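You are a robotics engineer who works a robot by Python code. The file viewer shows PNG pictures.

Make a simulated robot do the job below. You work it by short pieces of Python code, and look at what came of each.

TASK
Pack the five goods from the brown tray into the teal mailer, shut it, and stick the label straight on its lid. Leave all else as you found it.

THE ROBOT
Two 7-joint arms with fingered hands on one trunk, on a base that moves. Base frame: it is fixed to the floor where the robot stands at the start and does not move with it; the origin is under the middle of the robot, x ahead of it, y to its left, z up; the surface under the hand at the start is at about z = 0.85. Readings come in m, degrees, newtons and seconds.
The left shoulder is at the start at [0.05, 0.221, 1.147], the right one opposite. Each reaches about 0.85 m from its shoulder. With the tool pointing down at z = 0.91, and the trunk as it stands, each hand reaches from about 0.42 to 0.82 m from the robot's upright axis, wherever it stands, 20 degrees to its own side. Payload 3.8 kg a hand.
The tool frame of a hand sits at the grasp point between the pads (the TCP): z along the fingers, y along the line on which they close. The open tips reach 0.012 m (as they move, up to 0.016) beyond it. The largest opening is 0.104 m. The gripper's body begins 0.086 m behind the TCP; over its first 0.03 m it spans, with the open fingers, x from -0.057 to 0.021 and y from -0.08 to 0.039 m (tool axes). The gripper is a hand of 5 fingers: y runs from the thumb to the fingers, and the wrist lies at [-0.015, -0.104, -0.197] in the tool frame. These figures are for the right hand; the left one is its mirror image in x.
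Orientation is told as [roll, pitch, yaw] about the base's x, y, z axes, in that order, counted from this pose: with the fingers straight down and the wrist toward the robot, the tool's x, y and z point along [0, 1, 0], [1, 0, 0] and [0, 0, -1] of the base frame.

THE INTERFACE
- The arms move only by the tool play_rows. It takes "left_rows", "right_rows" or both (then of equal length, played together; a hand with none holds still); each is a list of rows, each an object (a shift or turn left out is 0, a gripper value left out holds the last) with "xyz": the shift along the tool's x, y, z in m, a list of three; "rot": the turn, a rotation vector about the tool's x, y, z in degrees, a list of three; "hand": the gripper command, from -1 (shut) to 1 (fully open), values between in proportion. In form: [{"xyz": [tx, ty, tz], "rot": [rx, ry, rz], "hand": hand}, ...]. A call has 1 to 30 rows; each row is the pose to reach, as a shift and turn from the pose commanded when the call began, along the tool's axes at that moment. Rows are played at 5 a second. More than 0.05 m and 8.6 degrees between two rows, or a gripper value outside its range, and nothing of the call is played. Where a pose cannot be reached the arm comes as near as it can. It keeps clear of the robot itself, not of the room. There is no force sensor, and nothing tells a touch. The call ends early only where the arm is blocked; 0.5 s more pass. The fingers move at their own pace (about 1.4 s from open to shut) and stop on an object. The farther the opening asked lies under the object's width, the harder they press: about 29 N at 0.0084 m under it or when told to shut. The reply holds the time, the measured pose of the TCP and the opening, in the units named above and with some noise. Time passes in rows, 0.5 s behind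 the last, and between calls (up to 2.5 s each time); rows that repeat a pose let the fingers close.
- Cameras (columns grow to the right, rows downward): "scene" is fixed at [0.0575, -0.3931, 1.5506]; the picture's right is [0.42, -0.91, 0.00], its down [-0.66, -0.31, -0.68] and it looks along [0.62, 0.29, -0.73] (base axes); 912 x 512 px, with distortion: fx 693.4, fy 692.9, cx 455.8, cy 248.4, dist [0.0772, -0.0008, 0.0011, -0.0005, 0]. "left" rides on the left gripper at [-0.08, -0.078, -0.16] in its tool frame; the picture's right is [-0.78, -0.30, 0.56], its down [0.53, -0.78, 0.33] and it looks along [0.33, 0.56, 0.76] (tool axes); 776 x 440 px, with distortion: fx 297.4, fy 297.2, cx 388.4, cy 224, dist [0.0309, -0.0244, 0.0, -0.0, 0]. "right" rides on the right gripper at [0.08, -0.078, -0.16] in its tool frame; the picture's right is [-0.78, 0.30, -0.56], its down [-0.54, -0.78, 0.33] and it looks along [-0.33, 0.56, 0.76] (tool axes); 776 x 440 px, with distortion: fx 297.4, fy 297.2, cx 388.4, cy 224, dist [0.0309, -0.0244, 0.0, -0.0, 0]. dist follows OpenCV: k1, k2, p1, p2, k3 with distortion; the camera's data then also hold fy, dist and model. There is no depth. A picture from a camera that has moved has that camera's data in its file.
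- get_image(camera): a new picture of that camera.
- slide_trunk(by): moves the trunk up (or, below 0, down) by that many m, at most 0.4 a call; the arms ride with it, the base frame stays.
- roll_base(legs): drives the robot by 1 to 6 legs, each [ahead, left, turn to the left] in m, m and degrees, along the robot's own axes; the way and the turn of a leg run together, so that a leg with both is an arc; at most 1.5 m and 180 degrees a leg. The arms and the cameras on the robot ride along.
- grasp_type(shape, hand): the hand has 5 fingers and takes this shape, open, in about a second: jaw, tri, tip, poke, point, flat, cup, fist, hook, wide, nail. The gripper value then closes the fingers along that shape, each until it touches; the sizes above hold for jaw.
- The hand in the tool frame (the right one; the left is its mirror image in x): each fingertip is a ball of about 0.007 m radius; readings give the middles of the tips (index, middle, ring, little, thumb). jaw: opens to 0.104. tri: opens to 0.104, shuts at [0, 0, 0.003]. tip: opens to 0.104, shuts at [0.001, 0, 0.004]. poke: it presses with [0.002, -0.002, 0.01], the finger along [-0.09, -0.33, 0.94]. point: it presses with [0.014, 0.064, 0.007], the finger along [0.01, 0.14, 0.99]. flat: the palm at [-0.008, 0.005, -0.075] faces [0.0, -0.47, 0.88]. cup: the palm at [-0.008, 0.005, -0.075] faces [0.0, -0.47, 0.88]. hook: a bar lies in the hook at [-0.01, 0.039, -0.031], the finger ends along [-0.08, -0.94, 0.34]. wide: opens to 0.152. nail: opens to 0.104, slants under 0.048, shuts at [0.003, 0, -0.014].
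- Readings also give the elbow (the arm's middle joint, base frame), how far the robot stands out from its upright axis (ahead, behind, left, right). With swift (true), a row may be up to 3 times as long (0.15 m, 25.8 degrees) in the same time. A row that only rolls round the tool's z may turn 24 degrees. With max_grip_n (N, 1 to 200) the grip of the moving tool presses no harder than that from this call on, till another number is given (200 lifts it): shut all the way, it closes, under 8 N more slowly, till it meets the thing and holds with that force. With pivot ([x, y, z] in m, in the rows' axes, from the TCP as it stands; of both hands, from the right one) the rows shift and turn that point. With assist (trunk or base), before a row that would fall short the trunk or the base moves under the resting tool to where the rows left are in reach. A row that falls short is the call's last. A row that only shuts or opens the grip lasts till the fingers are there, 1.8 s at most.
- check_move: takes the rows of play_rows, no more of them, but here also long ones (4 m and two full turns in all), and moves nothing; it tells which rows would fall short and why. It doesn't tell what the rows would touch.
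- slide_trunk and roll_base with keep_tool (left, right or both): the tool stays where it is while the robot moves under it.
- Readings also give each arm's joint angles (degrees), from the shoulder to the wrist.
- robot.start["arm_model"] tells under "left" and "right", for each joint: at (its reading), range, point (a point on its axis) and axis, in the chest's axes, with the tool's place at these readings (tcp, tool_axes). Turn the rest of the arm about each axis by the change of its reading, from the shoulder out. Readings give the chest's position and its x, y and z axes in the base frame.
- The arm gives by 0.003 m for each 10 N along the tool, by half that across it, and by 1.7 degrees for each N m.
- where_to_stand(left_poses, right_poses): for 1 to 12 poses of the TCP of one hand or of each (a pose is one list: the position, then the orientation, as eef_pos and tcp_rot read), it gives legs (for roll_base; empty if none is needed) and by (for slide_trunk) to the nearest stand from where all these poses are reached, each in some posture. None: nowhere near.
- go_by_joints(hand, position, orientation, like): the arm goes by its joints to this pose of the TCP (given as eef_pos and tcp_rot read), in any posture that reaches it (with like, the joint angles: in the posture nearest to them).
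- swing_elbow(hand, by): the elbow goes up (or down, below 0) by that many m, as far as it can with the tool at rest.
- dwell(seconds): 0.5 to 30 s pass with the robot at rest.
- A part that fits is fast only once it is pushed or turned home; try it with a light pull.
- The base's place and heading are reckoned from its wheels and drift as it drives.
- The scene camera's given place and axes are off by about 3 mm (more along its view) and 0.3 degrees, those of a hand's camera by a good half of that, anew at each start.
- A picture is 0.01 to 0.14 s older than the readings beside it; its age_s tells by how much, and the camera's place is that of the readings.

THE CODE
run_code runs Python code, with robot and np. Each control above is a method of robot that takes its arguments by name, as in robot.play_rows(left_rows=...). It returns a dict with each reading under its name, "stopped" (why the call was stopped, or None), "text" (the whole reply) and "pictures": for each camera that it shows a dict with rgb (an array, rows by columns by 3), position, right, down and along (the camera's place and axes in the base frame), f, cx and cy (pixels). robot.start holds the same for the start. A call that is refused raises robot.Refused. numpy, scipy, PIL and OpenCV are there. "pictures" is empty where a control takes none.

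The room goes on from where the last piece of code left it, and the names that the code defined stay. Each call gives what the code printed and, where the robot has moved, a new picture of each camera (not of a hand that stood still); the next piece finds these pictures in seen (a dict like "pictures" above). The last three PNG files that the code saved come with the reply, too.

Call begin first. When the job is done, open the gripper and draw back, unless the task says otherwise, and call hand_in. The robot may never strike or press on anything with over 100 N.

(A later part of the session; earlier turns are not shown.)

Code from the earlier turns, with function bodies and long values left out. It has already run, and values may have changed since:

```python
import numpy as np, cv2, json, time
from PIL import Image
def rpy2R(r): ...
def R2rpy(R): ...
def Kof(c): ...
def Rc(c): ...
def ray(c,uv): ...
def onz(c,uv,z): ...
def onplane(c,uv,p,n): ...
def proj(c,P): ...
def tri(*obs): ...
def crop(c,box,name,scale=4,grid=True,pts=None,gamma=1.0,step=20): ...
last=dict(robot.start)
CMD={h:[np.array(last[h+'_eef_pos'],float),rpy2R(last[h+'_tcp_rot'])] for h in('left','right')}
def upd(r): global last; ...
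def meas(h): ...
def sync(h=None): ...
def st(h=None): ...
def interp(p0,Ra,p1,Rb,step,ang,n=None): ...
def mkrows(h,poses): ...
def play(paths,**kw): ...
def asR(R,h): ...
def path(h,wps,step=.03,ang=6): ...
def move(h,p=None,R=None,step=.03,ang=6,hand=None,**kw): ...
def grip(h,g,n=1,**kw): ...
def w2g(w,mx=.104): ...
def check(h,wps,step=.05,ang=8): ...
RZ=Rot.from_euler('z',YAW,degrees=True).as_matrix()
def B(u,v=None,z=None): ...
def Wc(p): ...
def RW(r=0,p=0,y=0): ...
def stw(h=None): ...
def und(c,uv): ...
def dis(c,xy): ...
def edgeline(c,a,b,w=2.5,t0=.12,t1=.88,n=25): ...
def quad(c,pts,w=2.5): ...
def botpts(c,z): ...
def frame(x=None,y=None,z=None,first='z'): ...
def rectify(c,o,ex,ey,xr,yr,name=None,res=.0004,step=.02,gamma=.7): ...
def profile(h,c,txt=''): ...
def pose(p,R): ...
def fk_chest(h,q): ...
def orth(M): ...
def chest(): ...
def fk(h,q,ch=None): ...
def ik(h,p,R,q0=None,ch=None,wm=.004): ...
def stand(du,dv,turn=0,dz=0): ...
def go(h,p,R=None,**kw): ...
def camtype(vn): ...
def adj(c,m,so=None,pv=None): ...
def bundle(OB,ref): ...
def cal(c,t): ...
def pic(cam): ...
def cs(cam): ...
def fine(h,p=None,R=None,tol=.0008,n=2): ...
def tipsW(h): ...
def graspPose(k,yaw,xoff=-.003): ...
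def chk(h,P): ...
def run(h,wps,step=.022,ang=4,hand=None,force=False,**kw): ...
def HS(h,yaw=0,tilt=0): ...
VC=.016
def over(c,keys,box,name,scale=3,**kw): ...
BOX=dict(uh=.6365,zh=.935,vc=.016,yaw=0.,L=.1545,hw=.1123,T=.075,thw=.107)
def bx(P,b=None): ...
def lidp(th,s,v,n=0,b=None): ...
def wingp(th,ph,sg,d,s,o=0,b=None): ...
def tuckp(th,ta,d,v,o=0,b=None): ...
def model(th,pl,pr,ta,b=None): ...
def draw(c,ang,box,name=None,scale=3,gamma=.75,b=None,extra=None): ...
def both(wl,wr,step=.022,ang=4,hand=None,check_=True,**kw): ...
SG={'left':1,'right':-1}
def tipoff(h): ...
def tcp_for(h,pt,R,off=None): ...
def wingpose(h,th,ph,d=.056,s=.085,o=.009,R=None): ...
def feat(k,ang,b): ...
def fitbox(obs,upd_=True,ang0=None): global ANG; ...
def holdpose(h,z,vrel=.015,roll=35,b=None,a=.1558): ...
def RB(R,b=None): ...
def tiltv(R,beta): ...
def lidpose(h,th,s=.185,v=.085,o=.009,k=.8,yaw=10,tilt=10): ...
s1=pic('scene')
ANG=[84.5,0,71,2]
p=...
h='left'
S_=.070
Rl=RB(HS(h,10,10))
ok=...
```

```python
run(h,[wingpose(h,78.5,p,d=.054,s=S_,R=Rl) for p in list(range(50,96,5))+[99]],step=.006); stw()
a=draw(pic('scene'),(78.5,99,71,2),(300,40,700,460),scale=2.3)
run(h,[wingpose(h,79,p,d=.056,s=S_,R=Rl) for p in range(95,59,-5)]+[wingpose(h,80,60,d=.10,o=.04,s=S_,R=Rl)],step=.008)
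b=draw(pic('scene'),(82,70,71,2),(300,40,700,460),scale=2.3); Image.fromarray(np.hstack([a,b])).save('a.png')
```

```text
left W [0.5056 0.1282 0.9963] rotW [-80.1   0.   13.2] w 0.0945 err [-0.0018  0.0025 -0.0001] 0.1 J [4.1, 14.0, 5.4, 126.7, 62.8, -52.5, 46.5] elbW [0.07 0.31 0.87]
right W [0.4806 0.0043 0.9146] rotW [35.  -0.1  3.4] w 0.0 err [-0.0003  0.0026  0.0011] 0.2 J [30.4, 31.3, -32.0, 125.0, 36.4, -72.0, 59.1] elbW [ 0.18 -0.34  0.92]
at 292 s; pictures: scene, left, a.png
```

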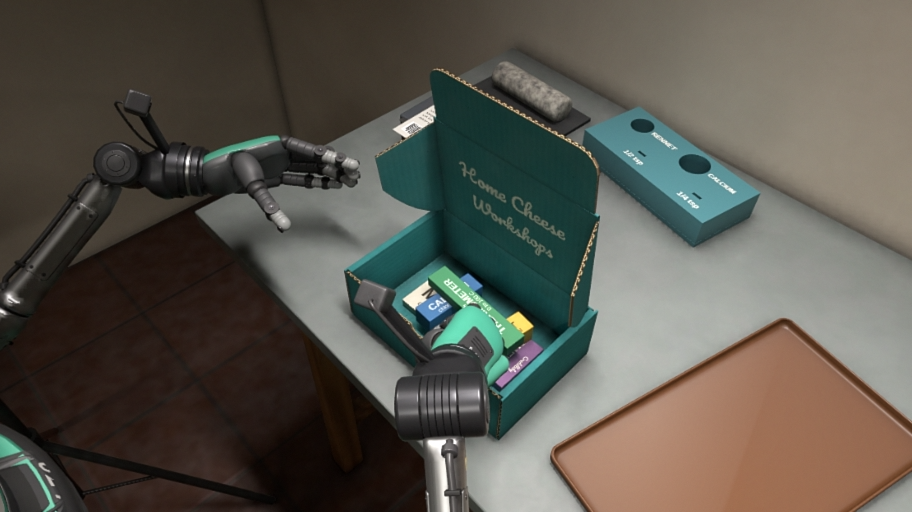

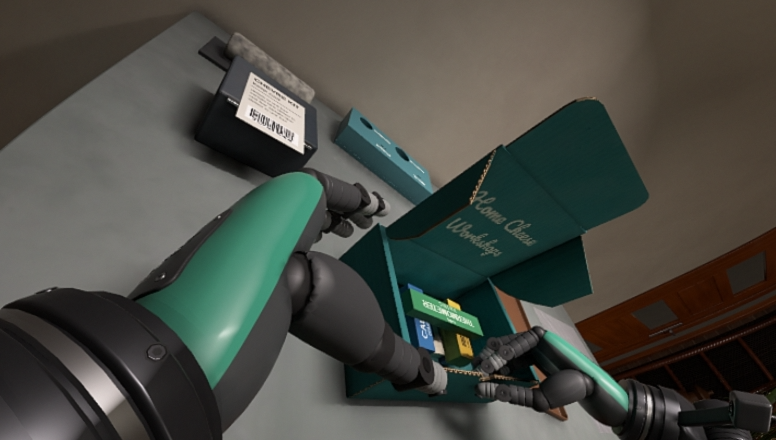

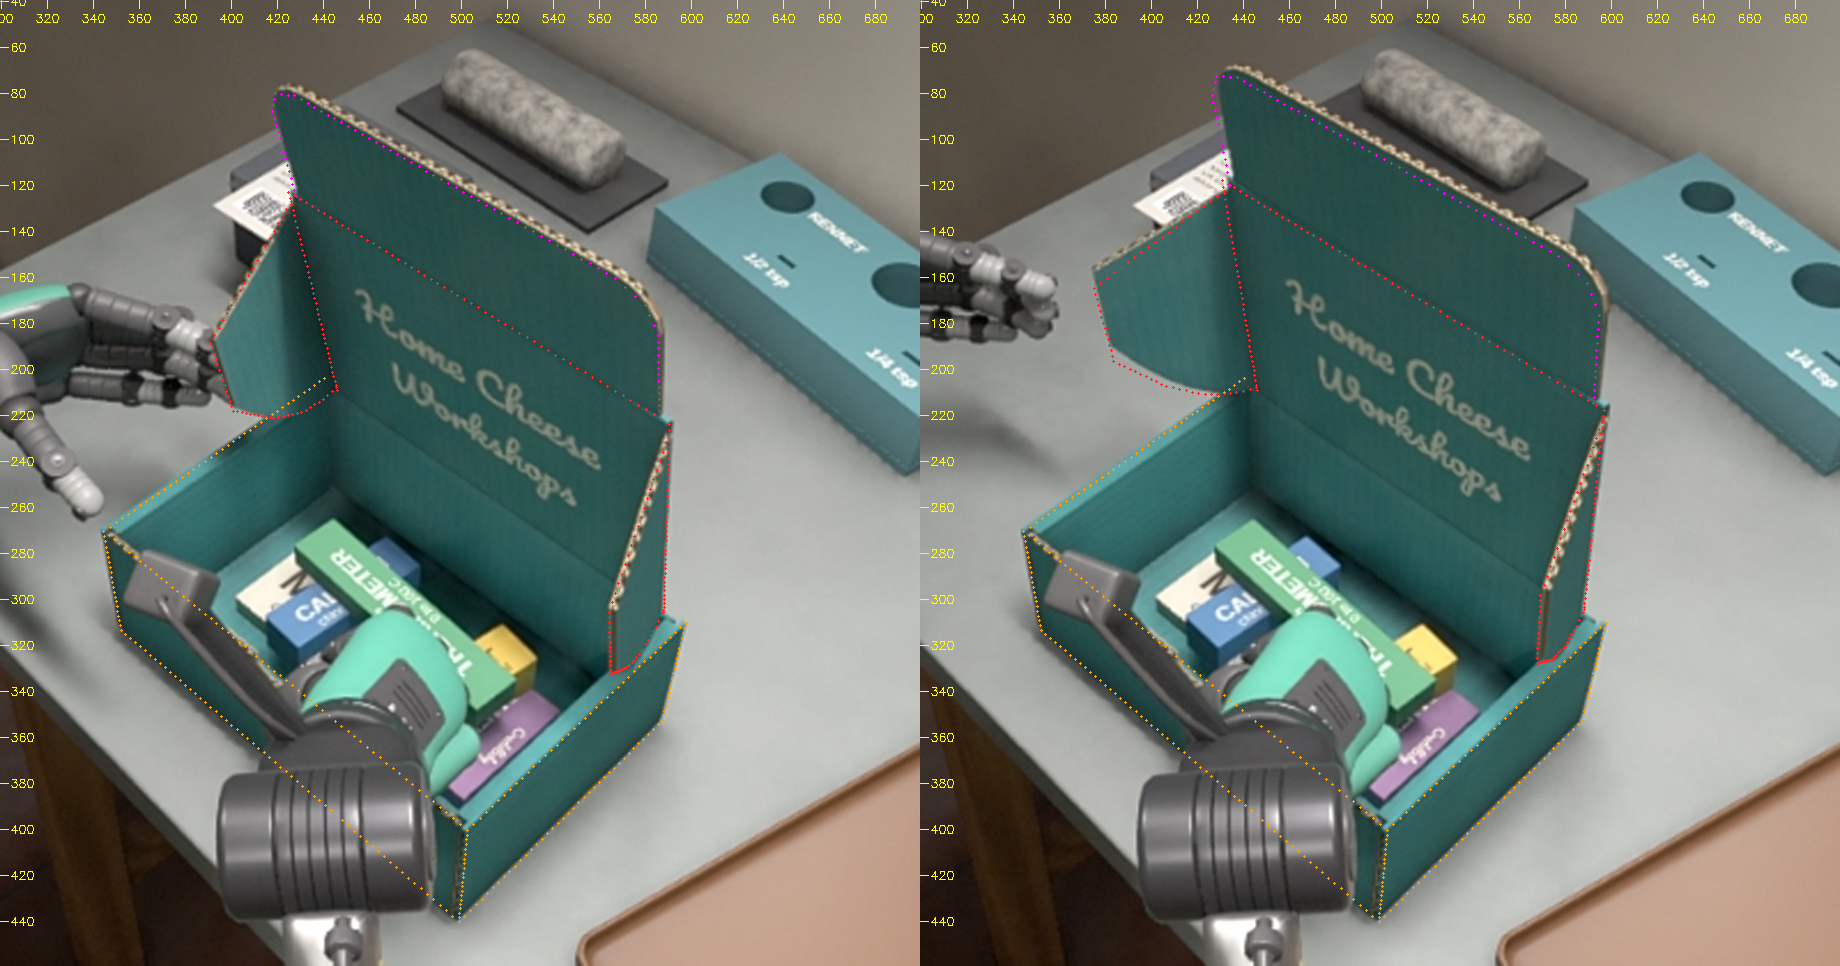

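```python
h='right'; p=Wc(CMD[h][0]); go(h,p+[0,0,.004],step=.002); grip(h,w2g(.034),n=2); go(h,p+[0,0,.06],step=.012)
run(h,[((.44,-.10,1.02),RW(25,0,25)),((.45,-.22,1.08),RW(0,0,60))]); 
def pinchpose(h,th,ph,d=.056,s=.110,gam=55,back=0,off=(0,0,.003),b=None):
    sg=SG[h]; P=wingp(th,ph,sg,d,s,0,b)
    w=(wingp(th,ph,sg,d+1,s,0,b)-P); es=wingp(th,ph,sg,d,s+1,0,b)-P; no=wingp(th,ph,sg,d,s,1,b)-P
    g=np.radians(gam); z=-np.cos(g)*w-np.sin(g)*es; Rw=frame(y=-no,z=z)
    return (P-Rw@np.array(off)-back*z,RZ@Rw)
for h in('right','left'):
    q=[60,50,-40,110,90,-70,-30]
    for th,ph,bk_ in[(83,70,.06),(83,70,0),(83,93,0),(60,93,0),(40,93,0),(40,93,.06)]:
        p,R=pinchpose(h,th,ph,back=bk_); q,e,mg,pts=ik(h,B(p),R,q); print(h,th,ph,p.round(3),q.round(0),round(e,4),round(mg),Wc(pts[3]).round(2),Wc(pts[5]).round(2))
stw()
draw(pic('scene'),(83,65,71,2),(330,40,700,460),'a.png',3); draw(pic('left'),(83,65,71,2),(320,80,680,420),'b.png',3); draw(pic('right'),(83,65,71,2),(200,0,600,300),'c.png',3)
```

```text
right 83 70 [ 0.538 -0.124  1.085] [ 74.  57. -44. 107. 107. -71. -83.] 0.0 37 [ 0.23 -0.44  1.09] [ 0.47 -0.26  1.25]
right 83 70 [ 0.575 -0.11   1.04 ] [ 71.  51. -46. 100. 102. -69. -87.] 0.0 44 [ 0.25 -0.42  1.07] [ 0.5  -0.25  1.2 ]
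right 83 93 [ 0.571 -0.088  1.04 ] [ 77.  55. -57. 114.  79. -55. -49.] 0.0 30 [ 0.25 -0.43  1.09] [ 0.45 -0.19  1.2 ]
right 60 93 [ 0.535 -0.09   1.004] [ 45.  64. -43. 133.  42. -35. -42.] 0.0001 11 [ 0.17 -0.46  1.04] [ 0.36 -0.2   1.1 ]
right 40 93 [ 0.518 -0.091  0.963] [ 21.  63. -40. 133. -26. -18.  -5.] 0.0001 11 [ 0.12 -0.46  1.01] [ 0.33 -0.2   0.99]
right 40 93 [ 0.459 -0.092  0.968] [ 21.  75. -49. 143. -49. -26.  19.] 0.0041 1 [ 0.11 -0.48  1.06] [ 0.27 -0.2   0.99]
left 83 70 [0.522 0.163 1.085] [ 74.  61. -44. 113. 103. -67. -75.] 0.0 31 [0.21 0.48 1.1 ] [0.44 0.29 1.25]
left 83 70 [0.561 0.153 1.04 ] [ 70.  55. -46. 106.  98. -65. -80.] 0.0 38 [0.23 0.46 1.08] [0.47 0.28 1.2 ]
left 83 93 [0.559 0.13  1.04 ] [ 79.  57. -59. 118.  73. -55. -39.] 0.0 26 [0.23 0.47 1.1 ] [0.43 0.22 1.2 ]
left 60 93 [0.524 0.129 1.004] [ 45.  63. -44. 137.  31. -41. -30.] 0.0001 7 [0.16 0.49 1.04] [0.34 0.22 1.1 ]
left 40 93 [0.507 0.128 0.963] [ 20.  62. -42. 136. -29. -27.  -5.] 0.0001 8 [0.11 0.48 1.  ] [0.3  0.22 0.99]
left 40 93 [0.447 0.123 0.968] [ 46.  73. -78. 143. -53. -40.  22.] 0.0152 1 [0.13 0.51 1.06] [0.25 0.21 0.98]
left W [0.4921 0.2109 0.9961] rotW [-80.    0.1  13.1] w 0.0975 err [-0.0011  0.002   0.0007] 0.1 J [0.8, 19.5, 18.7, 123.9, 79.6, -57.4, 38.3] elbW [0.05 0.34 0.87]
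right W [ 0.4509 -0.2183  1.0799] rotW [ 0.  -0.3 59.6] w 0.0329 err [ 0.0009  0.0017 -0.0001] 0.5 J [54.2, 54.6, -10.6, 114.5, 92.9, -100.0, -14.5] elbW [ 0.21 -0.44  1.05]
at 305 s; pictures: scene, right, a.png, b.png, c.png
```

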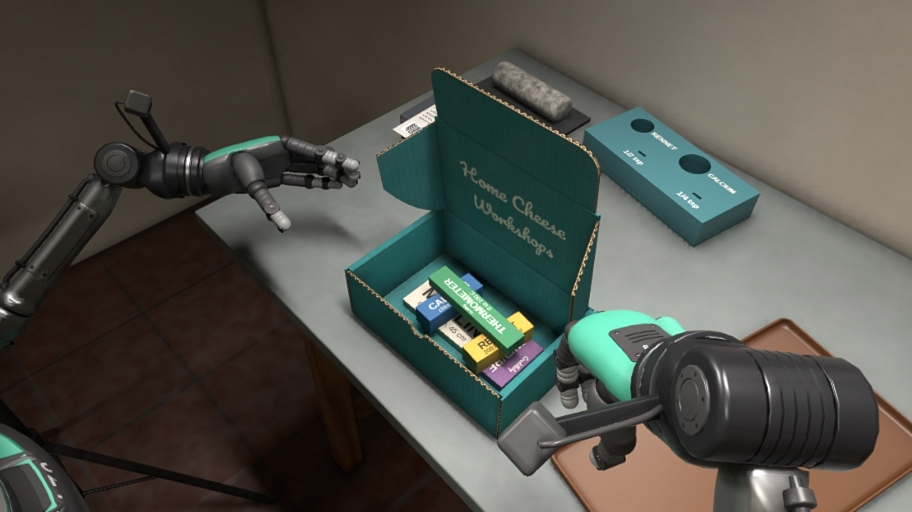

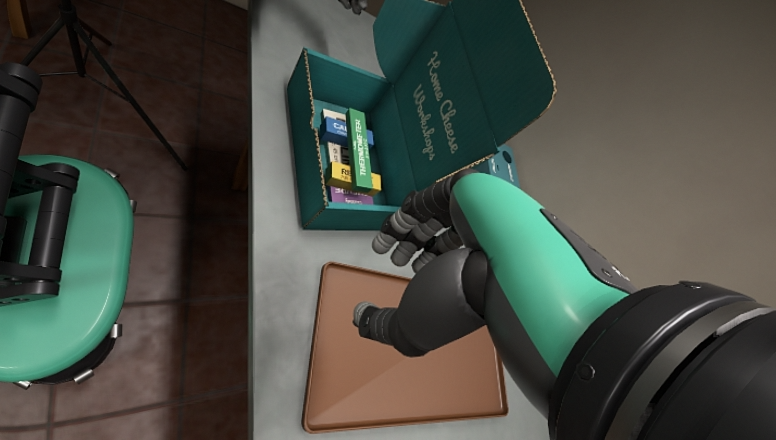

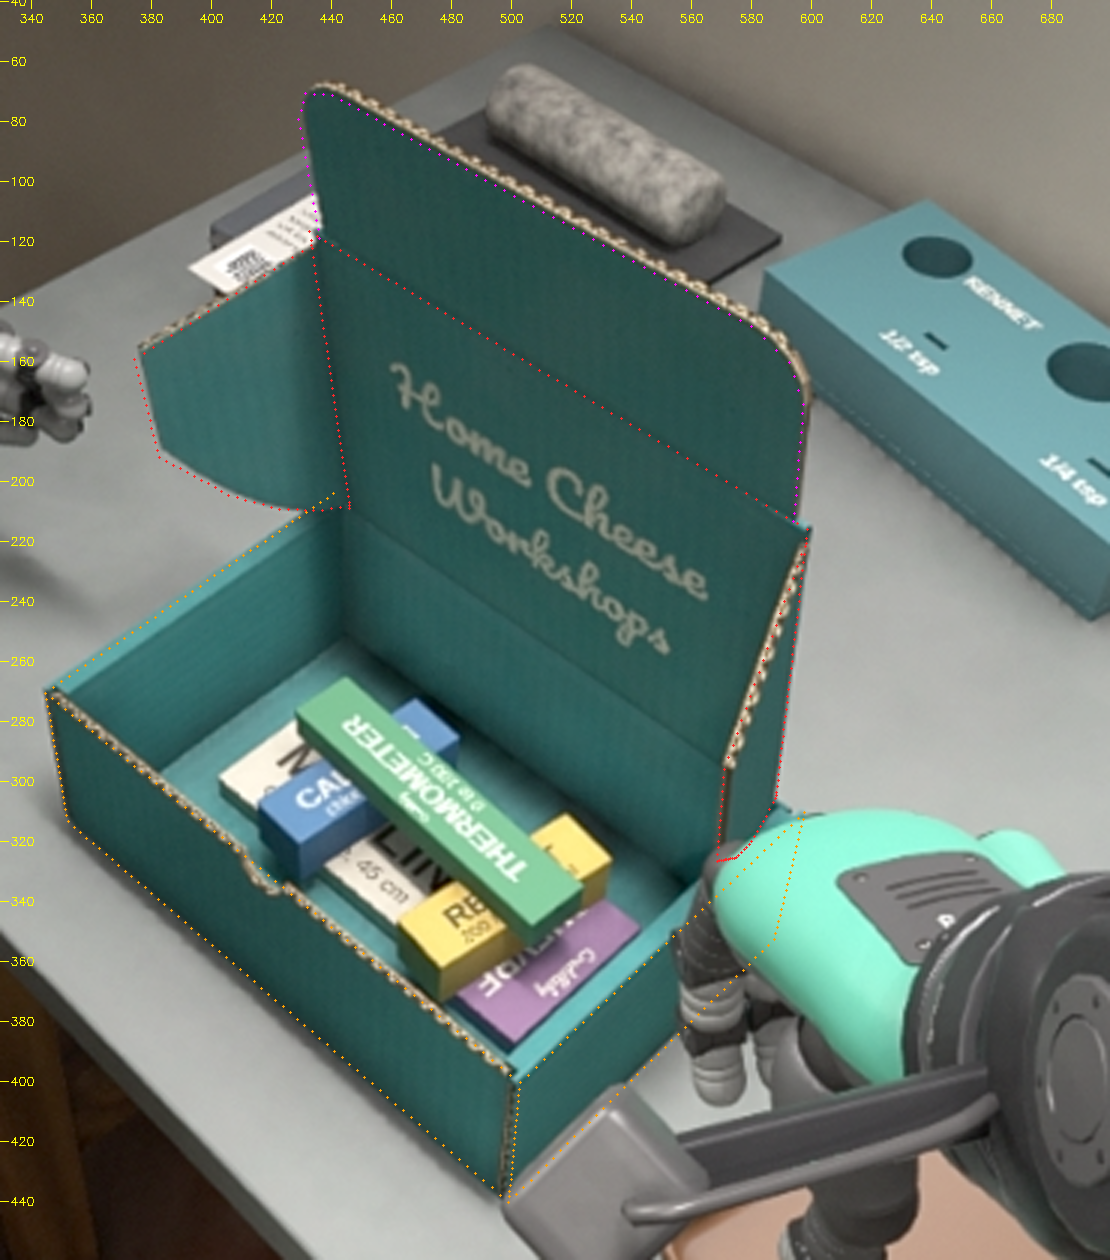

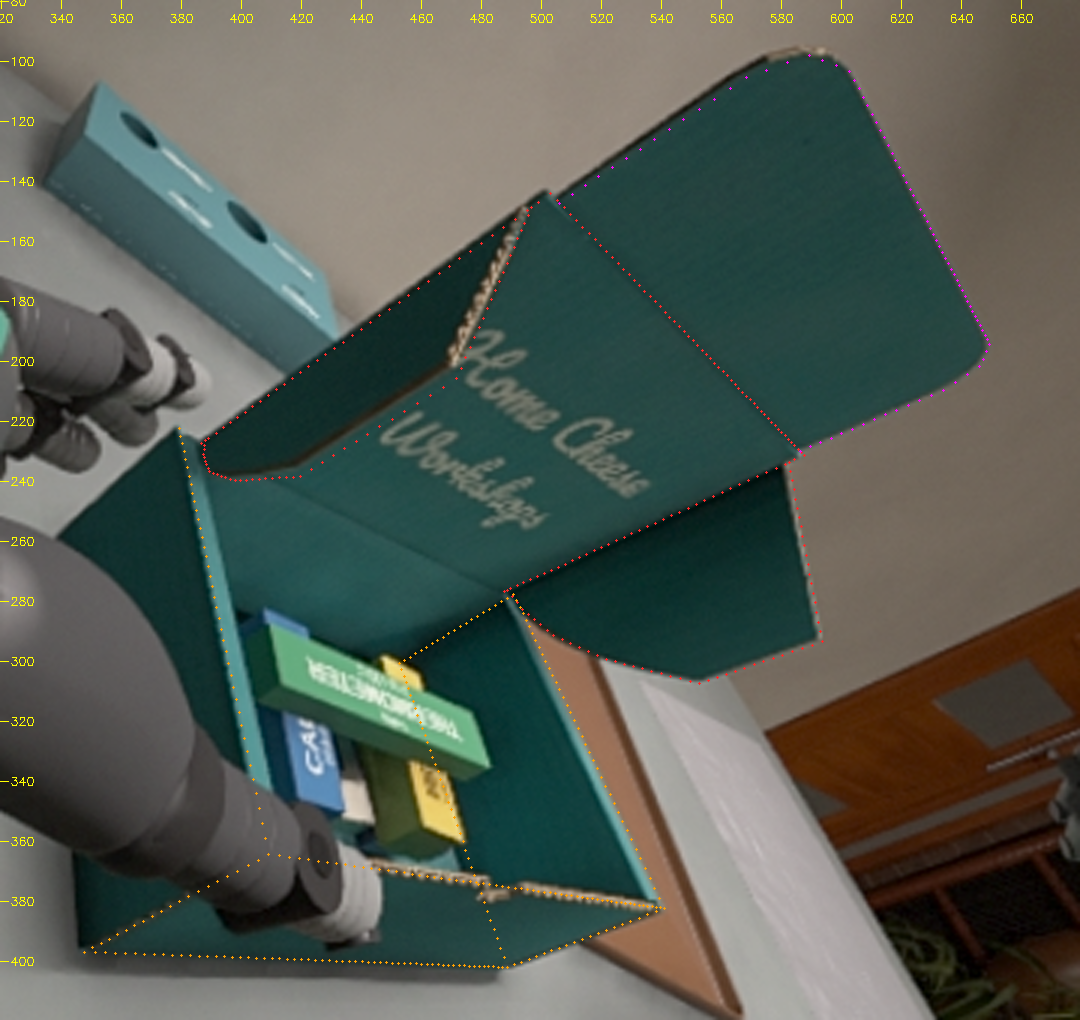

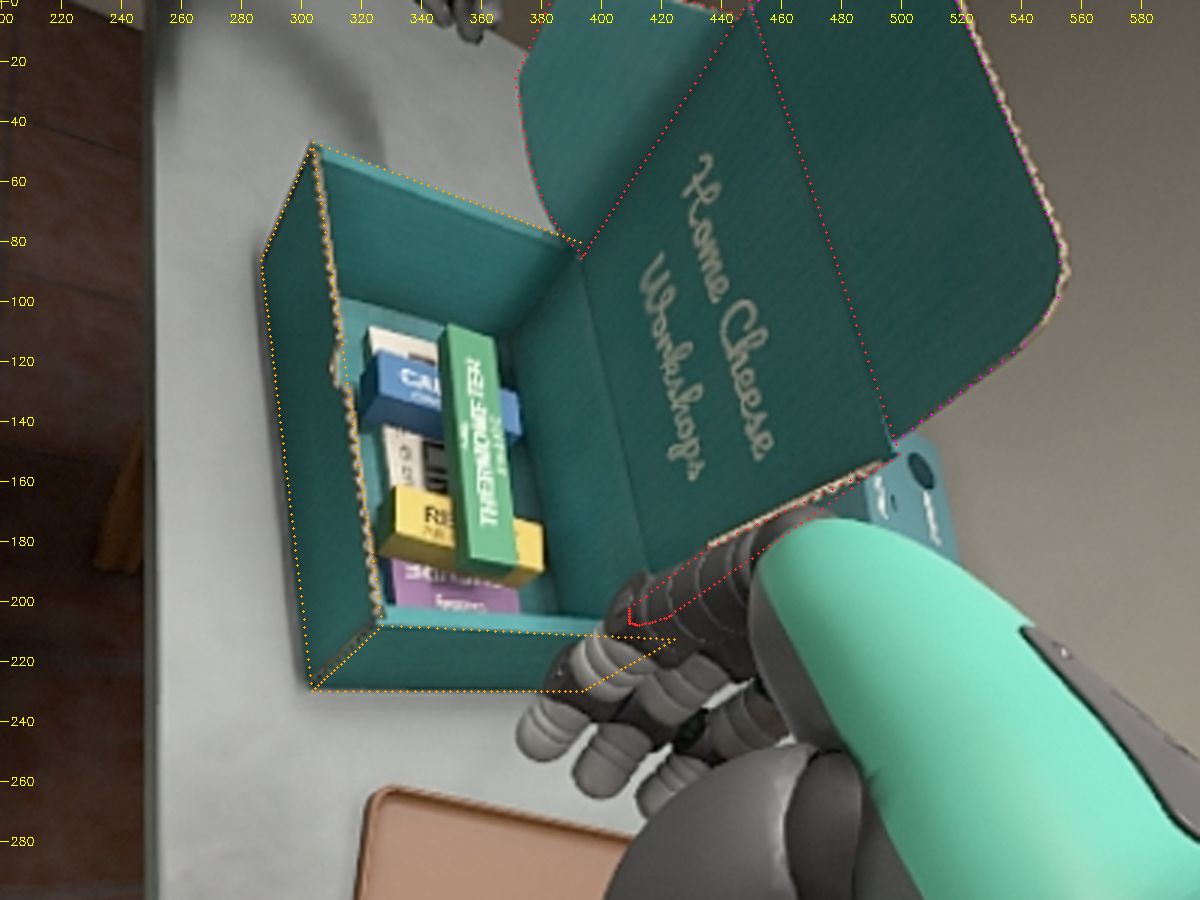

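```python
fitbox([(cs('scene'),{'FLt':(344.5,269.5),'FRt':(502,400),'FRb':(498,439),'FLb':(352,313),'lidR':(600,215.5),'wR1':(571.5,294.5),'wL1':(375.5,156),'wL2':(383,189)}),
        (pic('left'),{'wL1':(471,202),'wL2':(419,235),'wR1':(593.5,293),'wR2':(553,307),'lidL':(502,143),'FRt':(541,382.5)}),(cs('right'),{'FLt':(303.5,47),'FRt':(326.5,208),'FRb':(303.5,230),'wR1':(436,181),'lidR':(499.5,151)})])
ANG[3]=1
run('left',[((.47,.26,1.07),HS('left',10,10)),((.46,.27,1.09),RW(0,0,-50))],ang=5)
for h in('left','right'): upd(robot.grasp_type(shape='tip',hand=h))
PP=lambda h,th,ph,**k: pinchpose(h,th,ph,**{**dict(d=.060,s=.108,gam=62+13*np.clip((83-th)/38,0,1)),**k})
ok=both([PP('left',ANG[0],ANG[1],back=.065)],[PP('right',ANG[0],ANG[2],back=.065)],hand=w2g(.04)); print(ok); stw()
for h in('left','right'): print(last[h+'_fingertips'])
```

```text
uh 0.6355 vc 0.0250 yaw 2.8 | lid 83.5 wL 63.6 wR 71.2 tuck 2.0 max res 1.7
True
left W [0.5265 0.1731 1.0945] rotW [  33.8    2.8 -113.2] w 0.0411 err [-0.0007  0.      0.0019] 0.3 J [64.5, 38.2, -20.1, 101.6, 92.6, -98.1, -76.8] elbW [0.27 0.41 1.04]
right W [ 0.5382 -0.1202  1.0913] rotW [-34.    2.2 111.1] w 0.0399 err [ 0.0011  0.0017 -0.0008] 0.4 J [65.0, 36.8, -22.3, 102.0, 89.4, -95.0, -73.3] elbW [ 0.28 -0.37  1.04]
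[[0.0001, 0.027, 0.0042], [0.0087, -0.0039, -0.0473], [0.0253, -0.0075, -0.0542], [0.0355, -0.0086, -0.0621], [-0.0005, -0.0274, 0.0035]]
[[0.0006, 0.0273, 0.0036], [-0.0096, -0.0039, -0.0472], [-0.0248, -0.007, -0.0545], [-0.036, -0.0077, -0.0615], [-0.0004, -0.0274, 0.0031]]
at 319 s; pictures: scene, right, left
```

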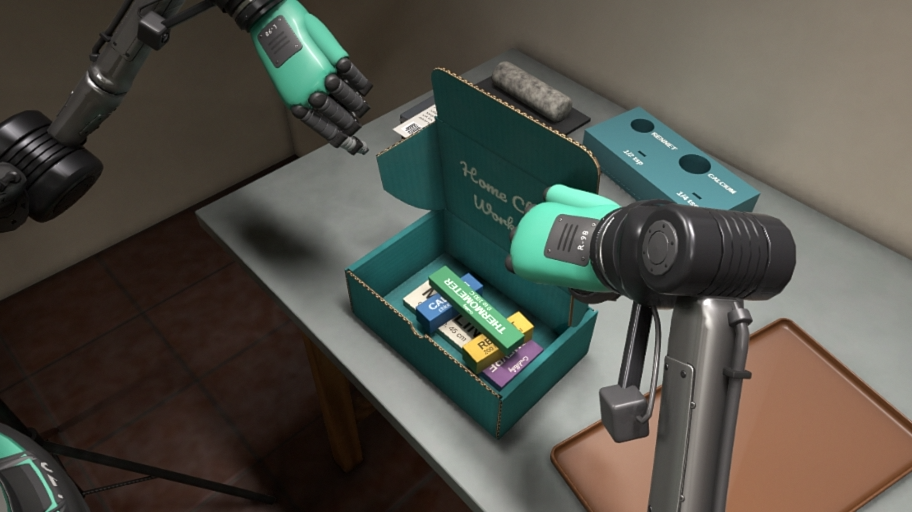

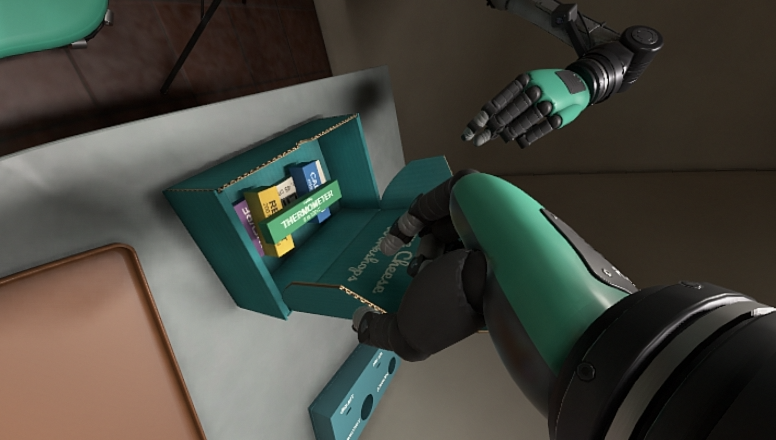

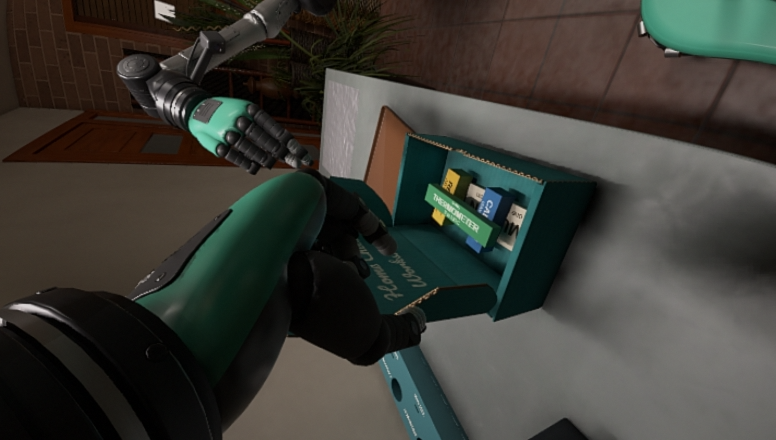

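```python
both([PP('left',ANG[0],ANG[1])],[PP('right',ANG[0],ANG[2])],step=.01); stw()
play({h:[(CMD[h][0],CMD[h][1],-1)]*2 for h in('left','right')},max_grip_n=14); stw()
for h in('left','right'): print(last[h+'_fingertips'][0],last[h+'_fingertips'][4])
```

```text
left W [0.5603 0.1623 1.0383] rotW [  33.8    2.8 -113.2] w 0.0411 err [-0.0012  0.0011 -0.0004] 0.3 J [60.8, 35.8, -23.5, 96.5, 87.8, -93.1, -83.7] elbW [0.27 0.4  1.02]
right W [ 0.5724 -0.1081  1.0366] rotW [-34.    2.2 111.1] w 0.0399 err [ 0.0005  0.0023 -0.0018] 0.4 J [61.5, 34.3, -25.7, 96.5, 84.8, -89.8, -80.1] elbW [ 0.28 -0.36  1.02]
left W [0.5604 0.1624 1.0384] rotW [  33.8    2.7 -113.2] w 0.0002 err [-0.0011  0.0013 -0.0003] 0.3 J [60.8, 35.8, -23.4, 96.5, 87.8, -93.1, -83.7] elbW [0.27 0.4  1.02]
right W [ 0.5725 -0.107   1.0368] rotW [-34.    2.2 111.1] w 0.0002 err [ 0.0006  0.0033 -0.0016] 0.4 J [61.6, 34.3, -25.7, 96.6, 84.9, -89.9, -80.0] elbW [ 0.28 -0.36  1.02]
[-0.0023, 0.0032, 0.0037] [0.0, -0.0086, 0.0021]
[0.003, 0.002, 0.0032] [0.0014, -0.0101, 0.0024]
at 324 s; pictures: scene, right, left
```

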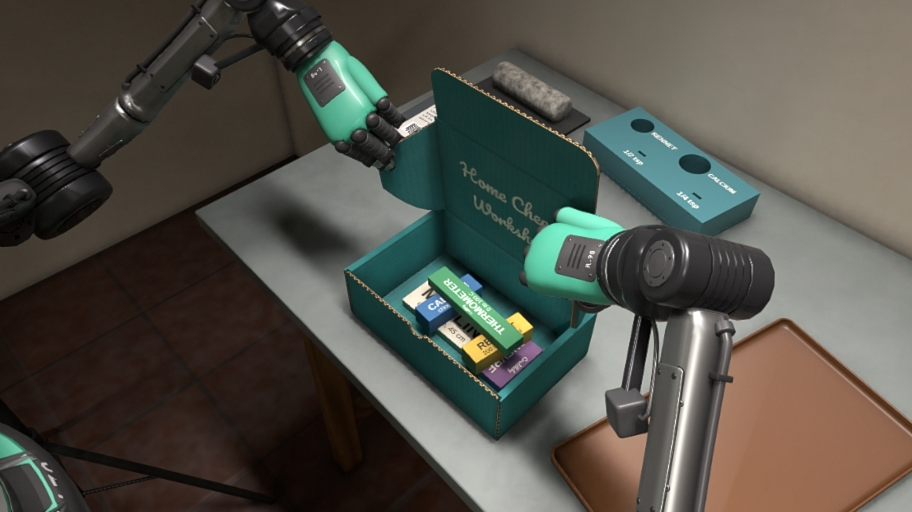

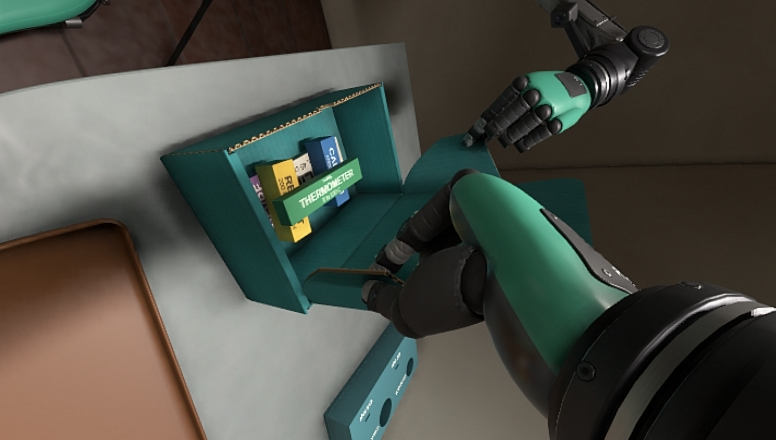

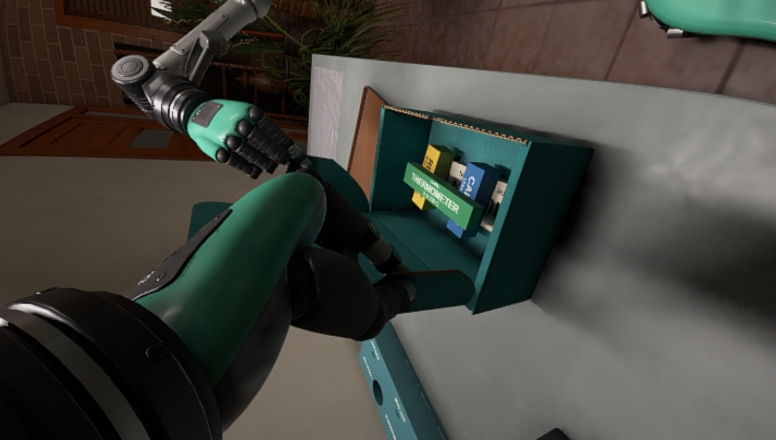

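```python
OFF=(0,-.0035,.003); th0=ANG[0]
ts=np.linspace(0,1,7)[1:]
both([PP('left',th0,ANG[1]+(95-ANG[1])*t,off=np.array([0,-.0035*t,.003])) for t in ts],[PP('right',th0,ANG[2]+(95-ANG[2])*t,off=np.array([0,-.0035*t,.003])) for t in ts],step=.006,ang=3); stw()
for h in('left','right'): print(last[h+'_fingertips'][0],last[h+'_fingertips'][4])
def views(ang,bs=(330,40,700,460),bl=(300,110,620,380),br=(140,70,460,340)):
    global Cs,Cl,Cr
    Cs,Cl,Cr=pic('scene'),pic('left'),pic('right')
    draw(Cs,ang,bs,'a.png',3); draw(Cl,ang,bl,'b.png',4,gamma=.55); draw(Cr,ang,br,'c.png',4,gamma=.55)
views((th0,95,95,1))
```

```text
left W [0.5566 0.1251 1.0379] rotW [ 34.4  -0.5 -81.9] w 0.0002 err [-0.0009  0.0004 -0.0001] 0.3 J [56.5, 35.4, -27.7, 113.8, 62.8, -82.2, -44.7] elbW [0.26 0.4  1.  ]
right W [ 0.5679 -0.0801  1.0369] rotW [-34.9  -0.6  87.9] w 0.0002 err [ 0.0001  0.0018 -0.0011] 0.4 J [57.8, 34.2, -28.7, 110.0, 66.0, -80.9, -50.7] elbW [ 0.27 -0.36  1.  ]
[-0.0023, 0.0032, 0.0037] [-0.0002, -0.0086, 0.0026]
[0.003, 0.002, 0.0032] [0.0024, -0.0112, 0.0032]
at 327 s; pictures: scene, right, left, a.png, b.png, c.png
```

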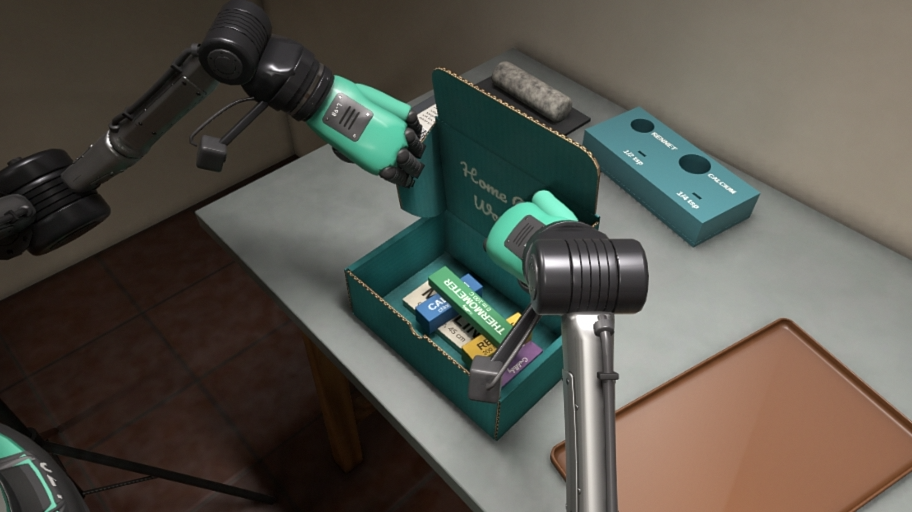

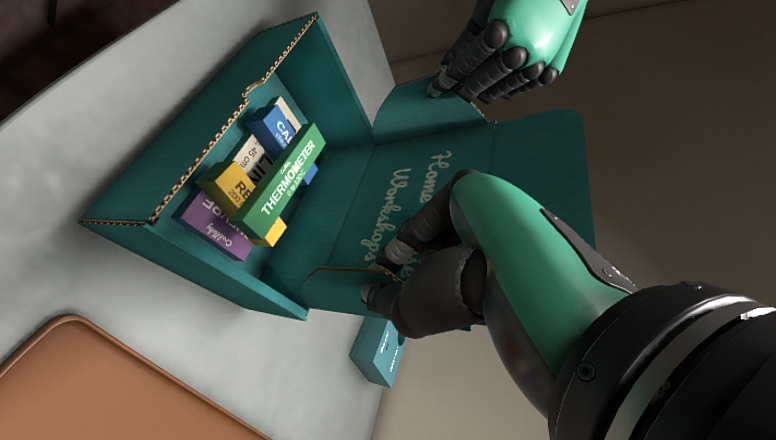

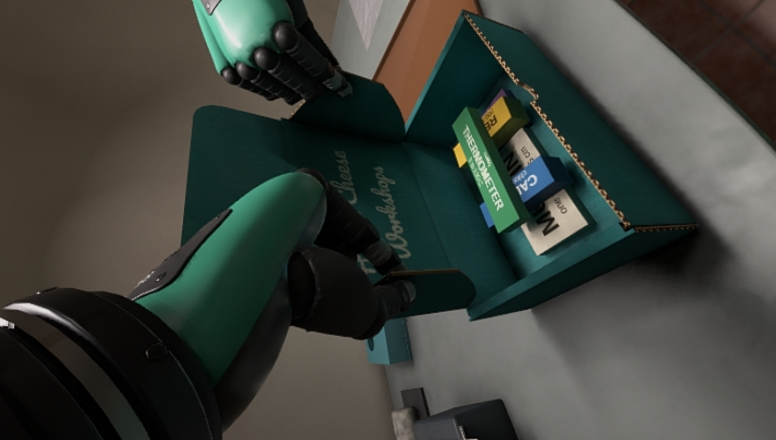

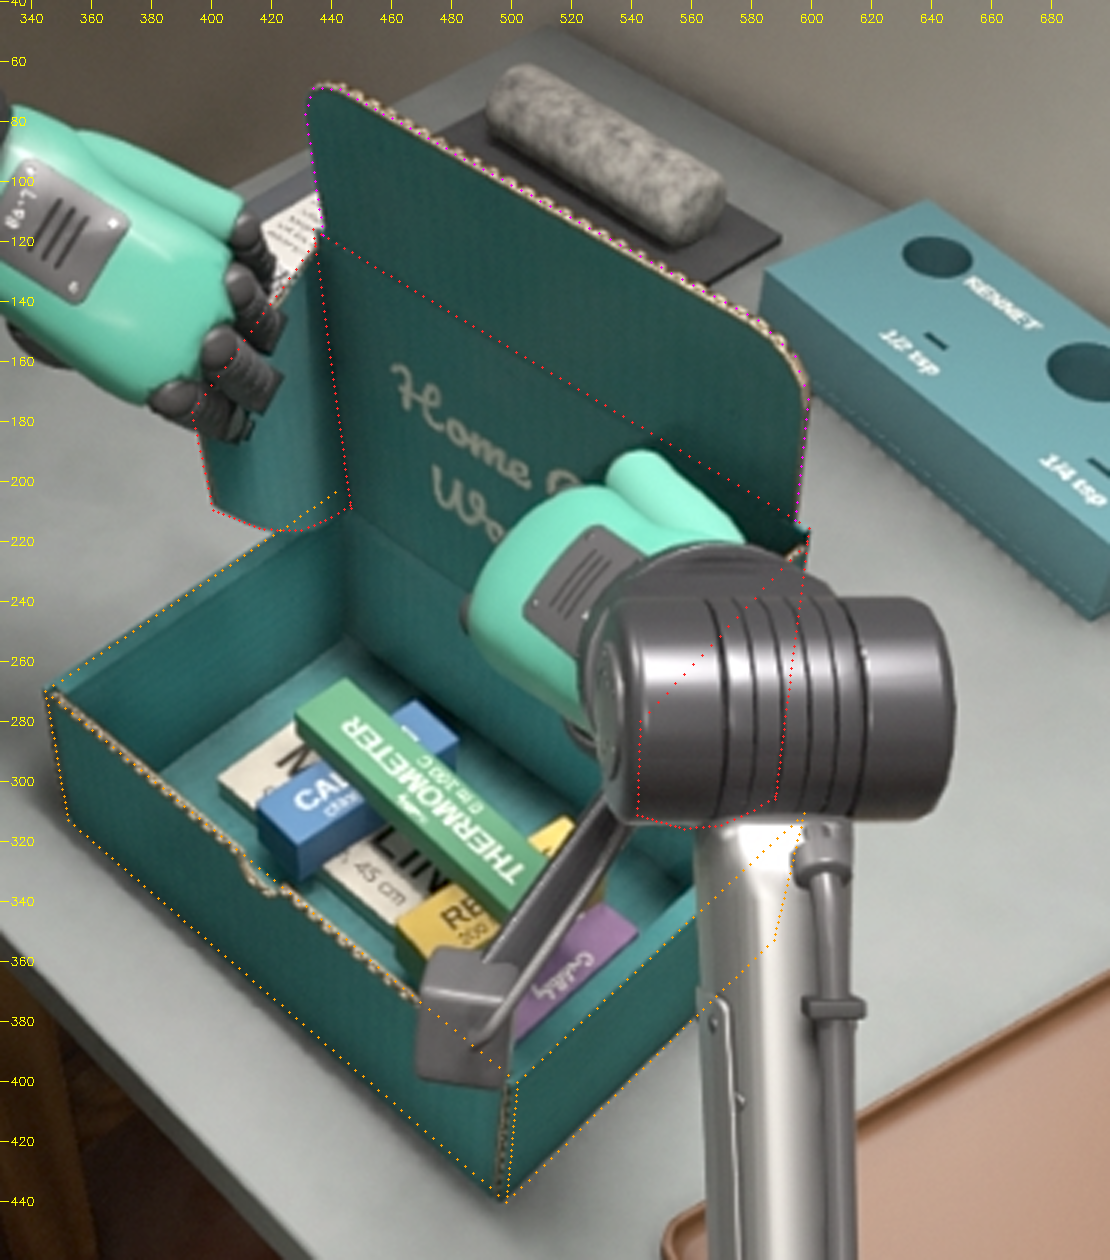

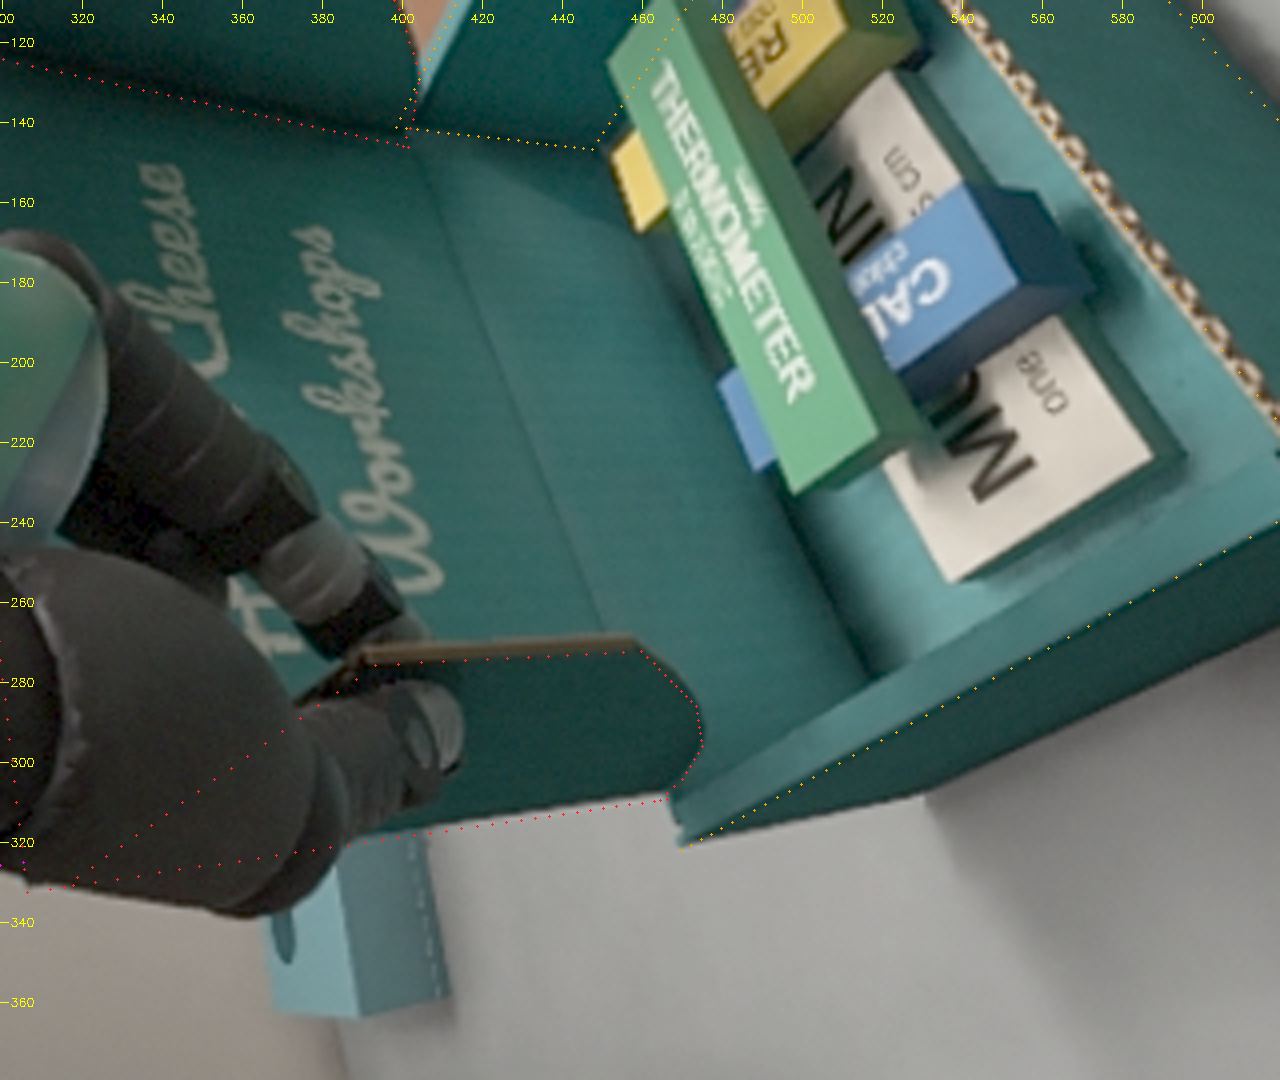

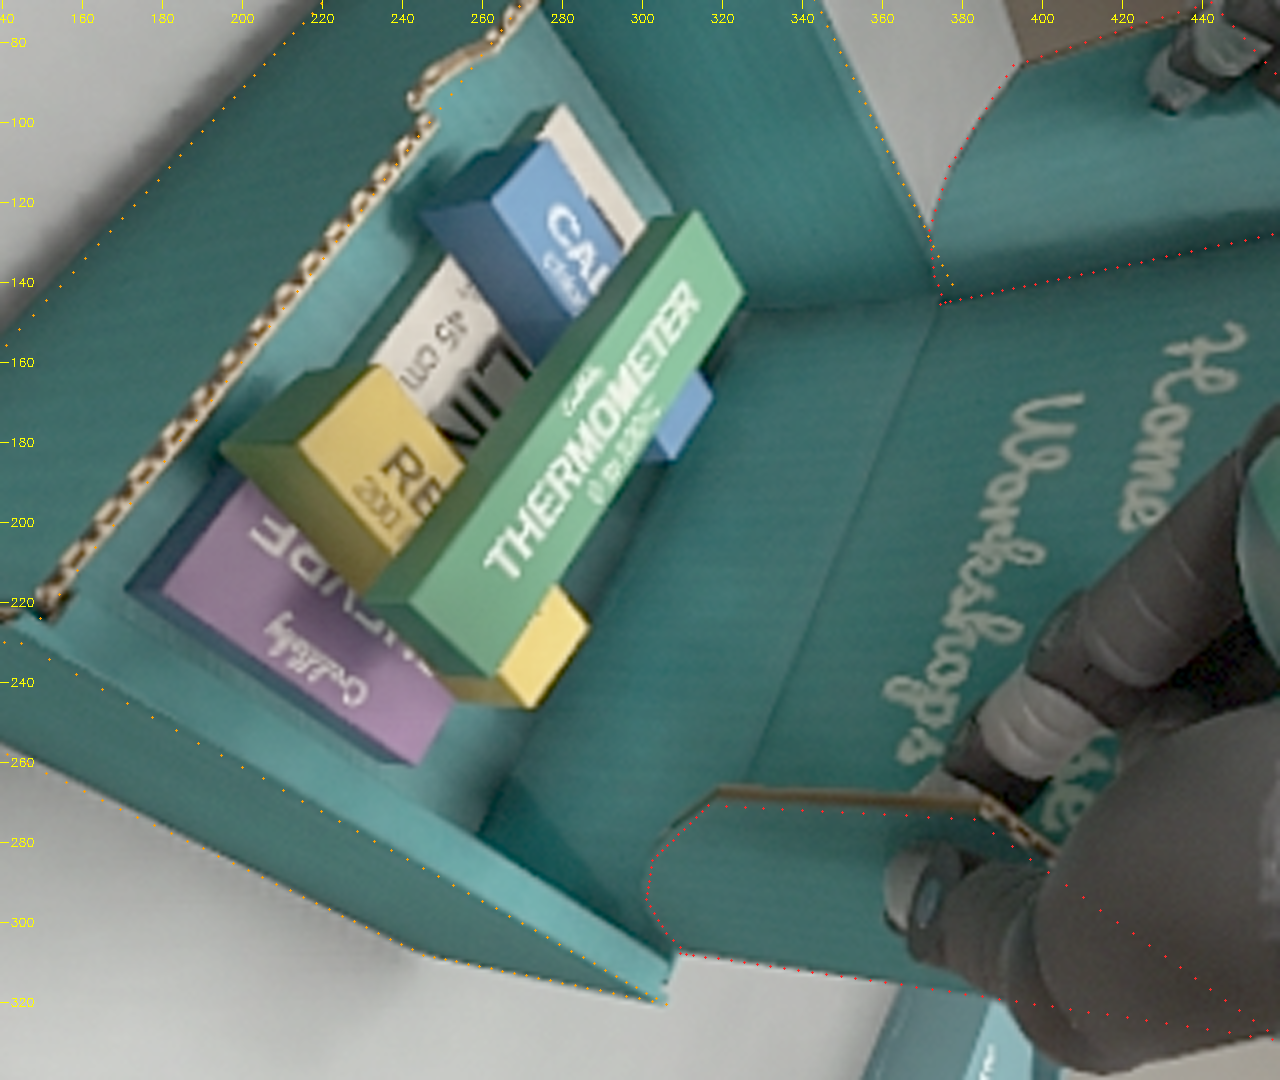

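```python
ths=np.linspace(th0,64,9)[1:]
both([PP('left',t,94.5,off=OFF) for t in ths],[PP('right',t,94,off=OFF) for t in ths],step=.006,ang=3); stw()
views((64,95,95,1),bl=(300,60,660,360),br=(100,60,460,360))
```

```text
left W [0.525  0.1255 1.0086] rotW [ 47.4  -2.3 -83.1] w 0.0002 err [-0.0024  0.0017  0.0006] 0.3 J [39.7, 43.1, -24.7, 129.7, 52.4, -67.8, -46.1] elbW [0.2  0.42 0.97]
right W [ 0.5373 -0.0819  1.0085] rotW [-47.5  -1.6  88.9] w 0.0017 err [-0.0004  0.0026  0.0005] 0.4 J [41.4, 41.9, -25.0, 125.7, 57.7, -66.9, -53.2] elbW [ 0.21 -0.39  0.97]
at 329 s; pictures: scene, right, left, a.png, b.png, c.png
```

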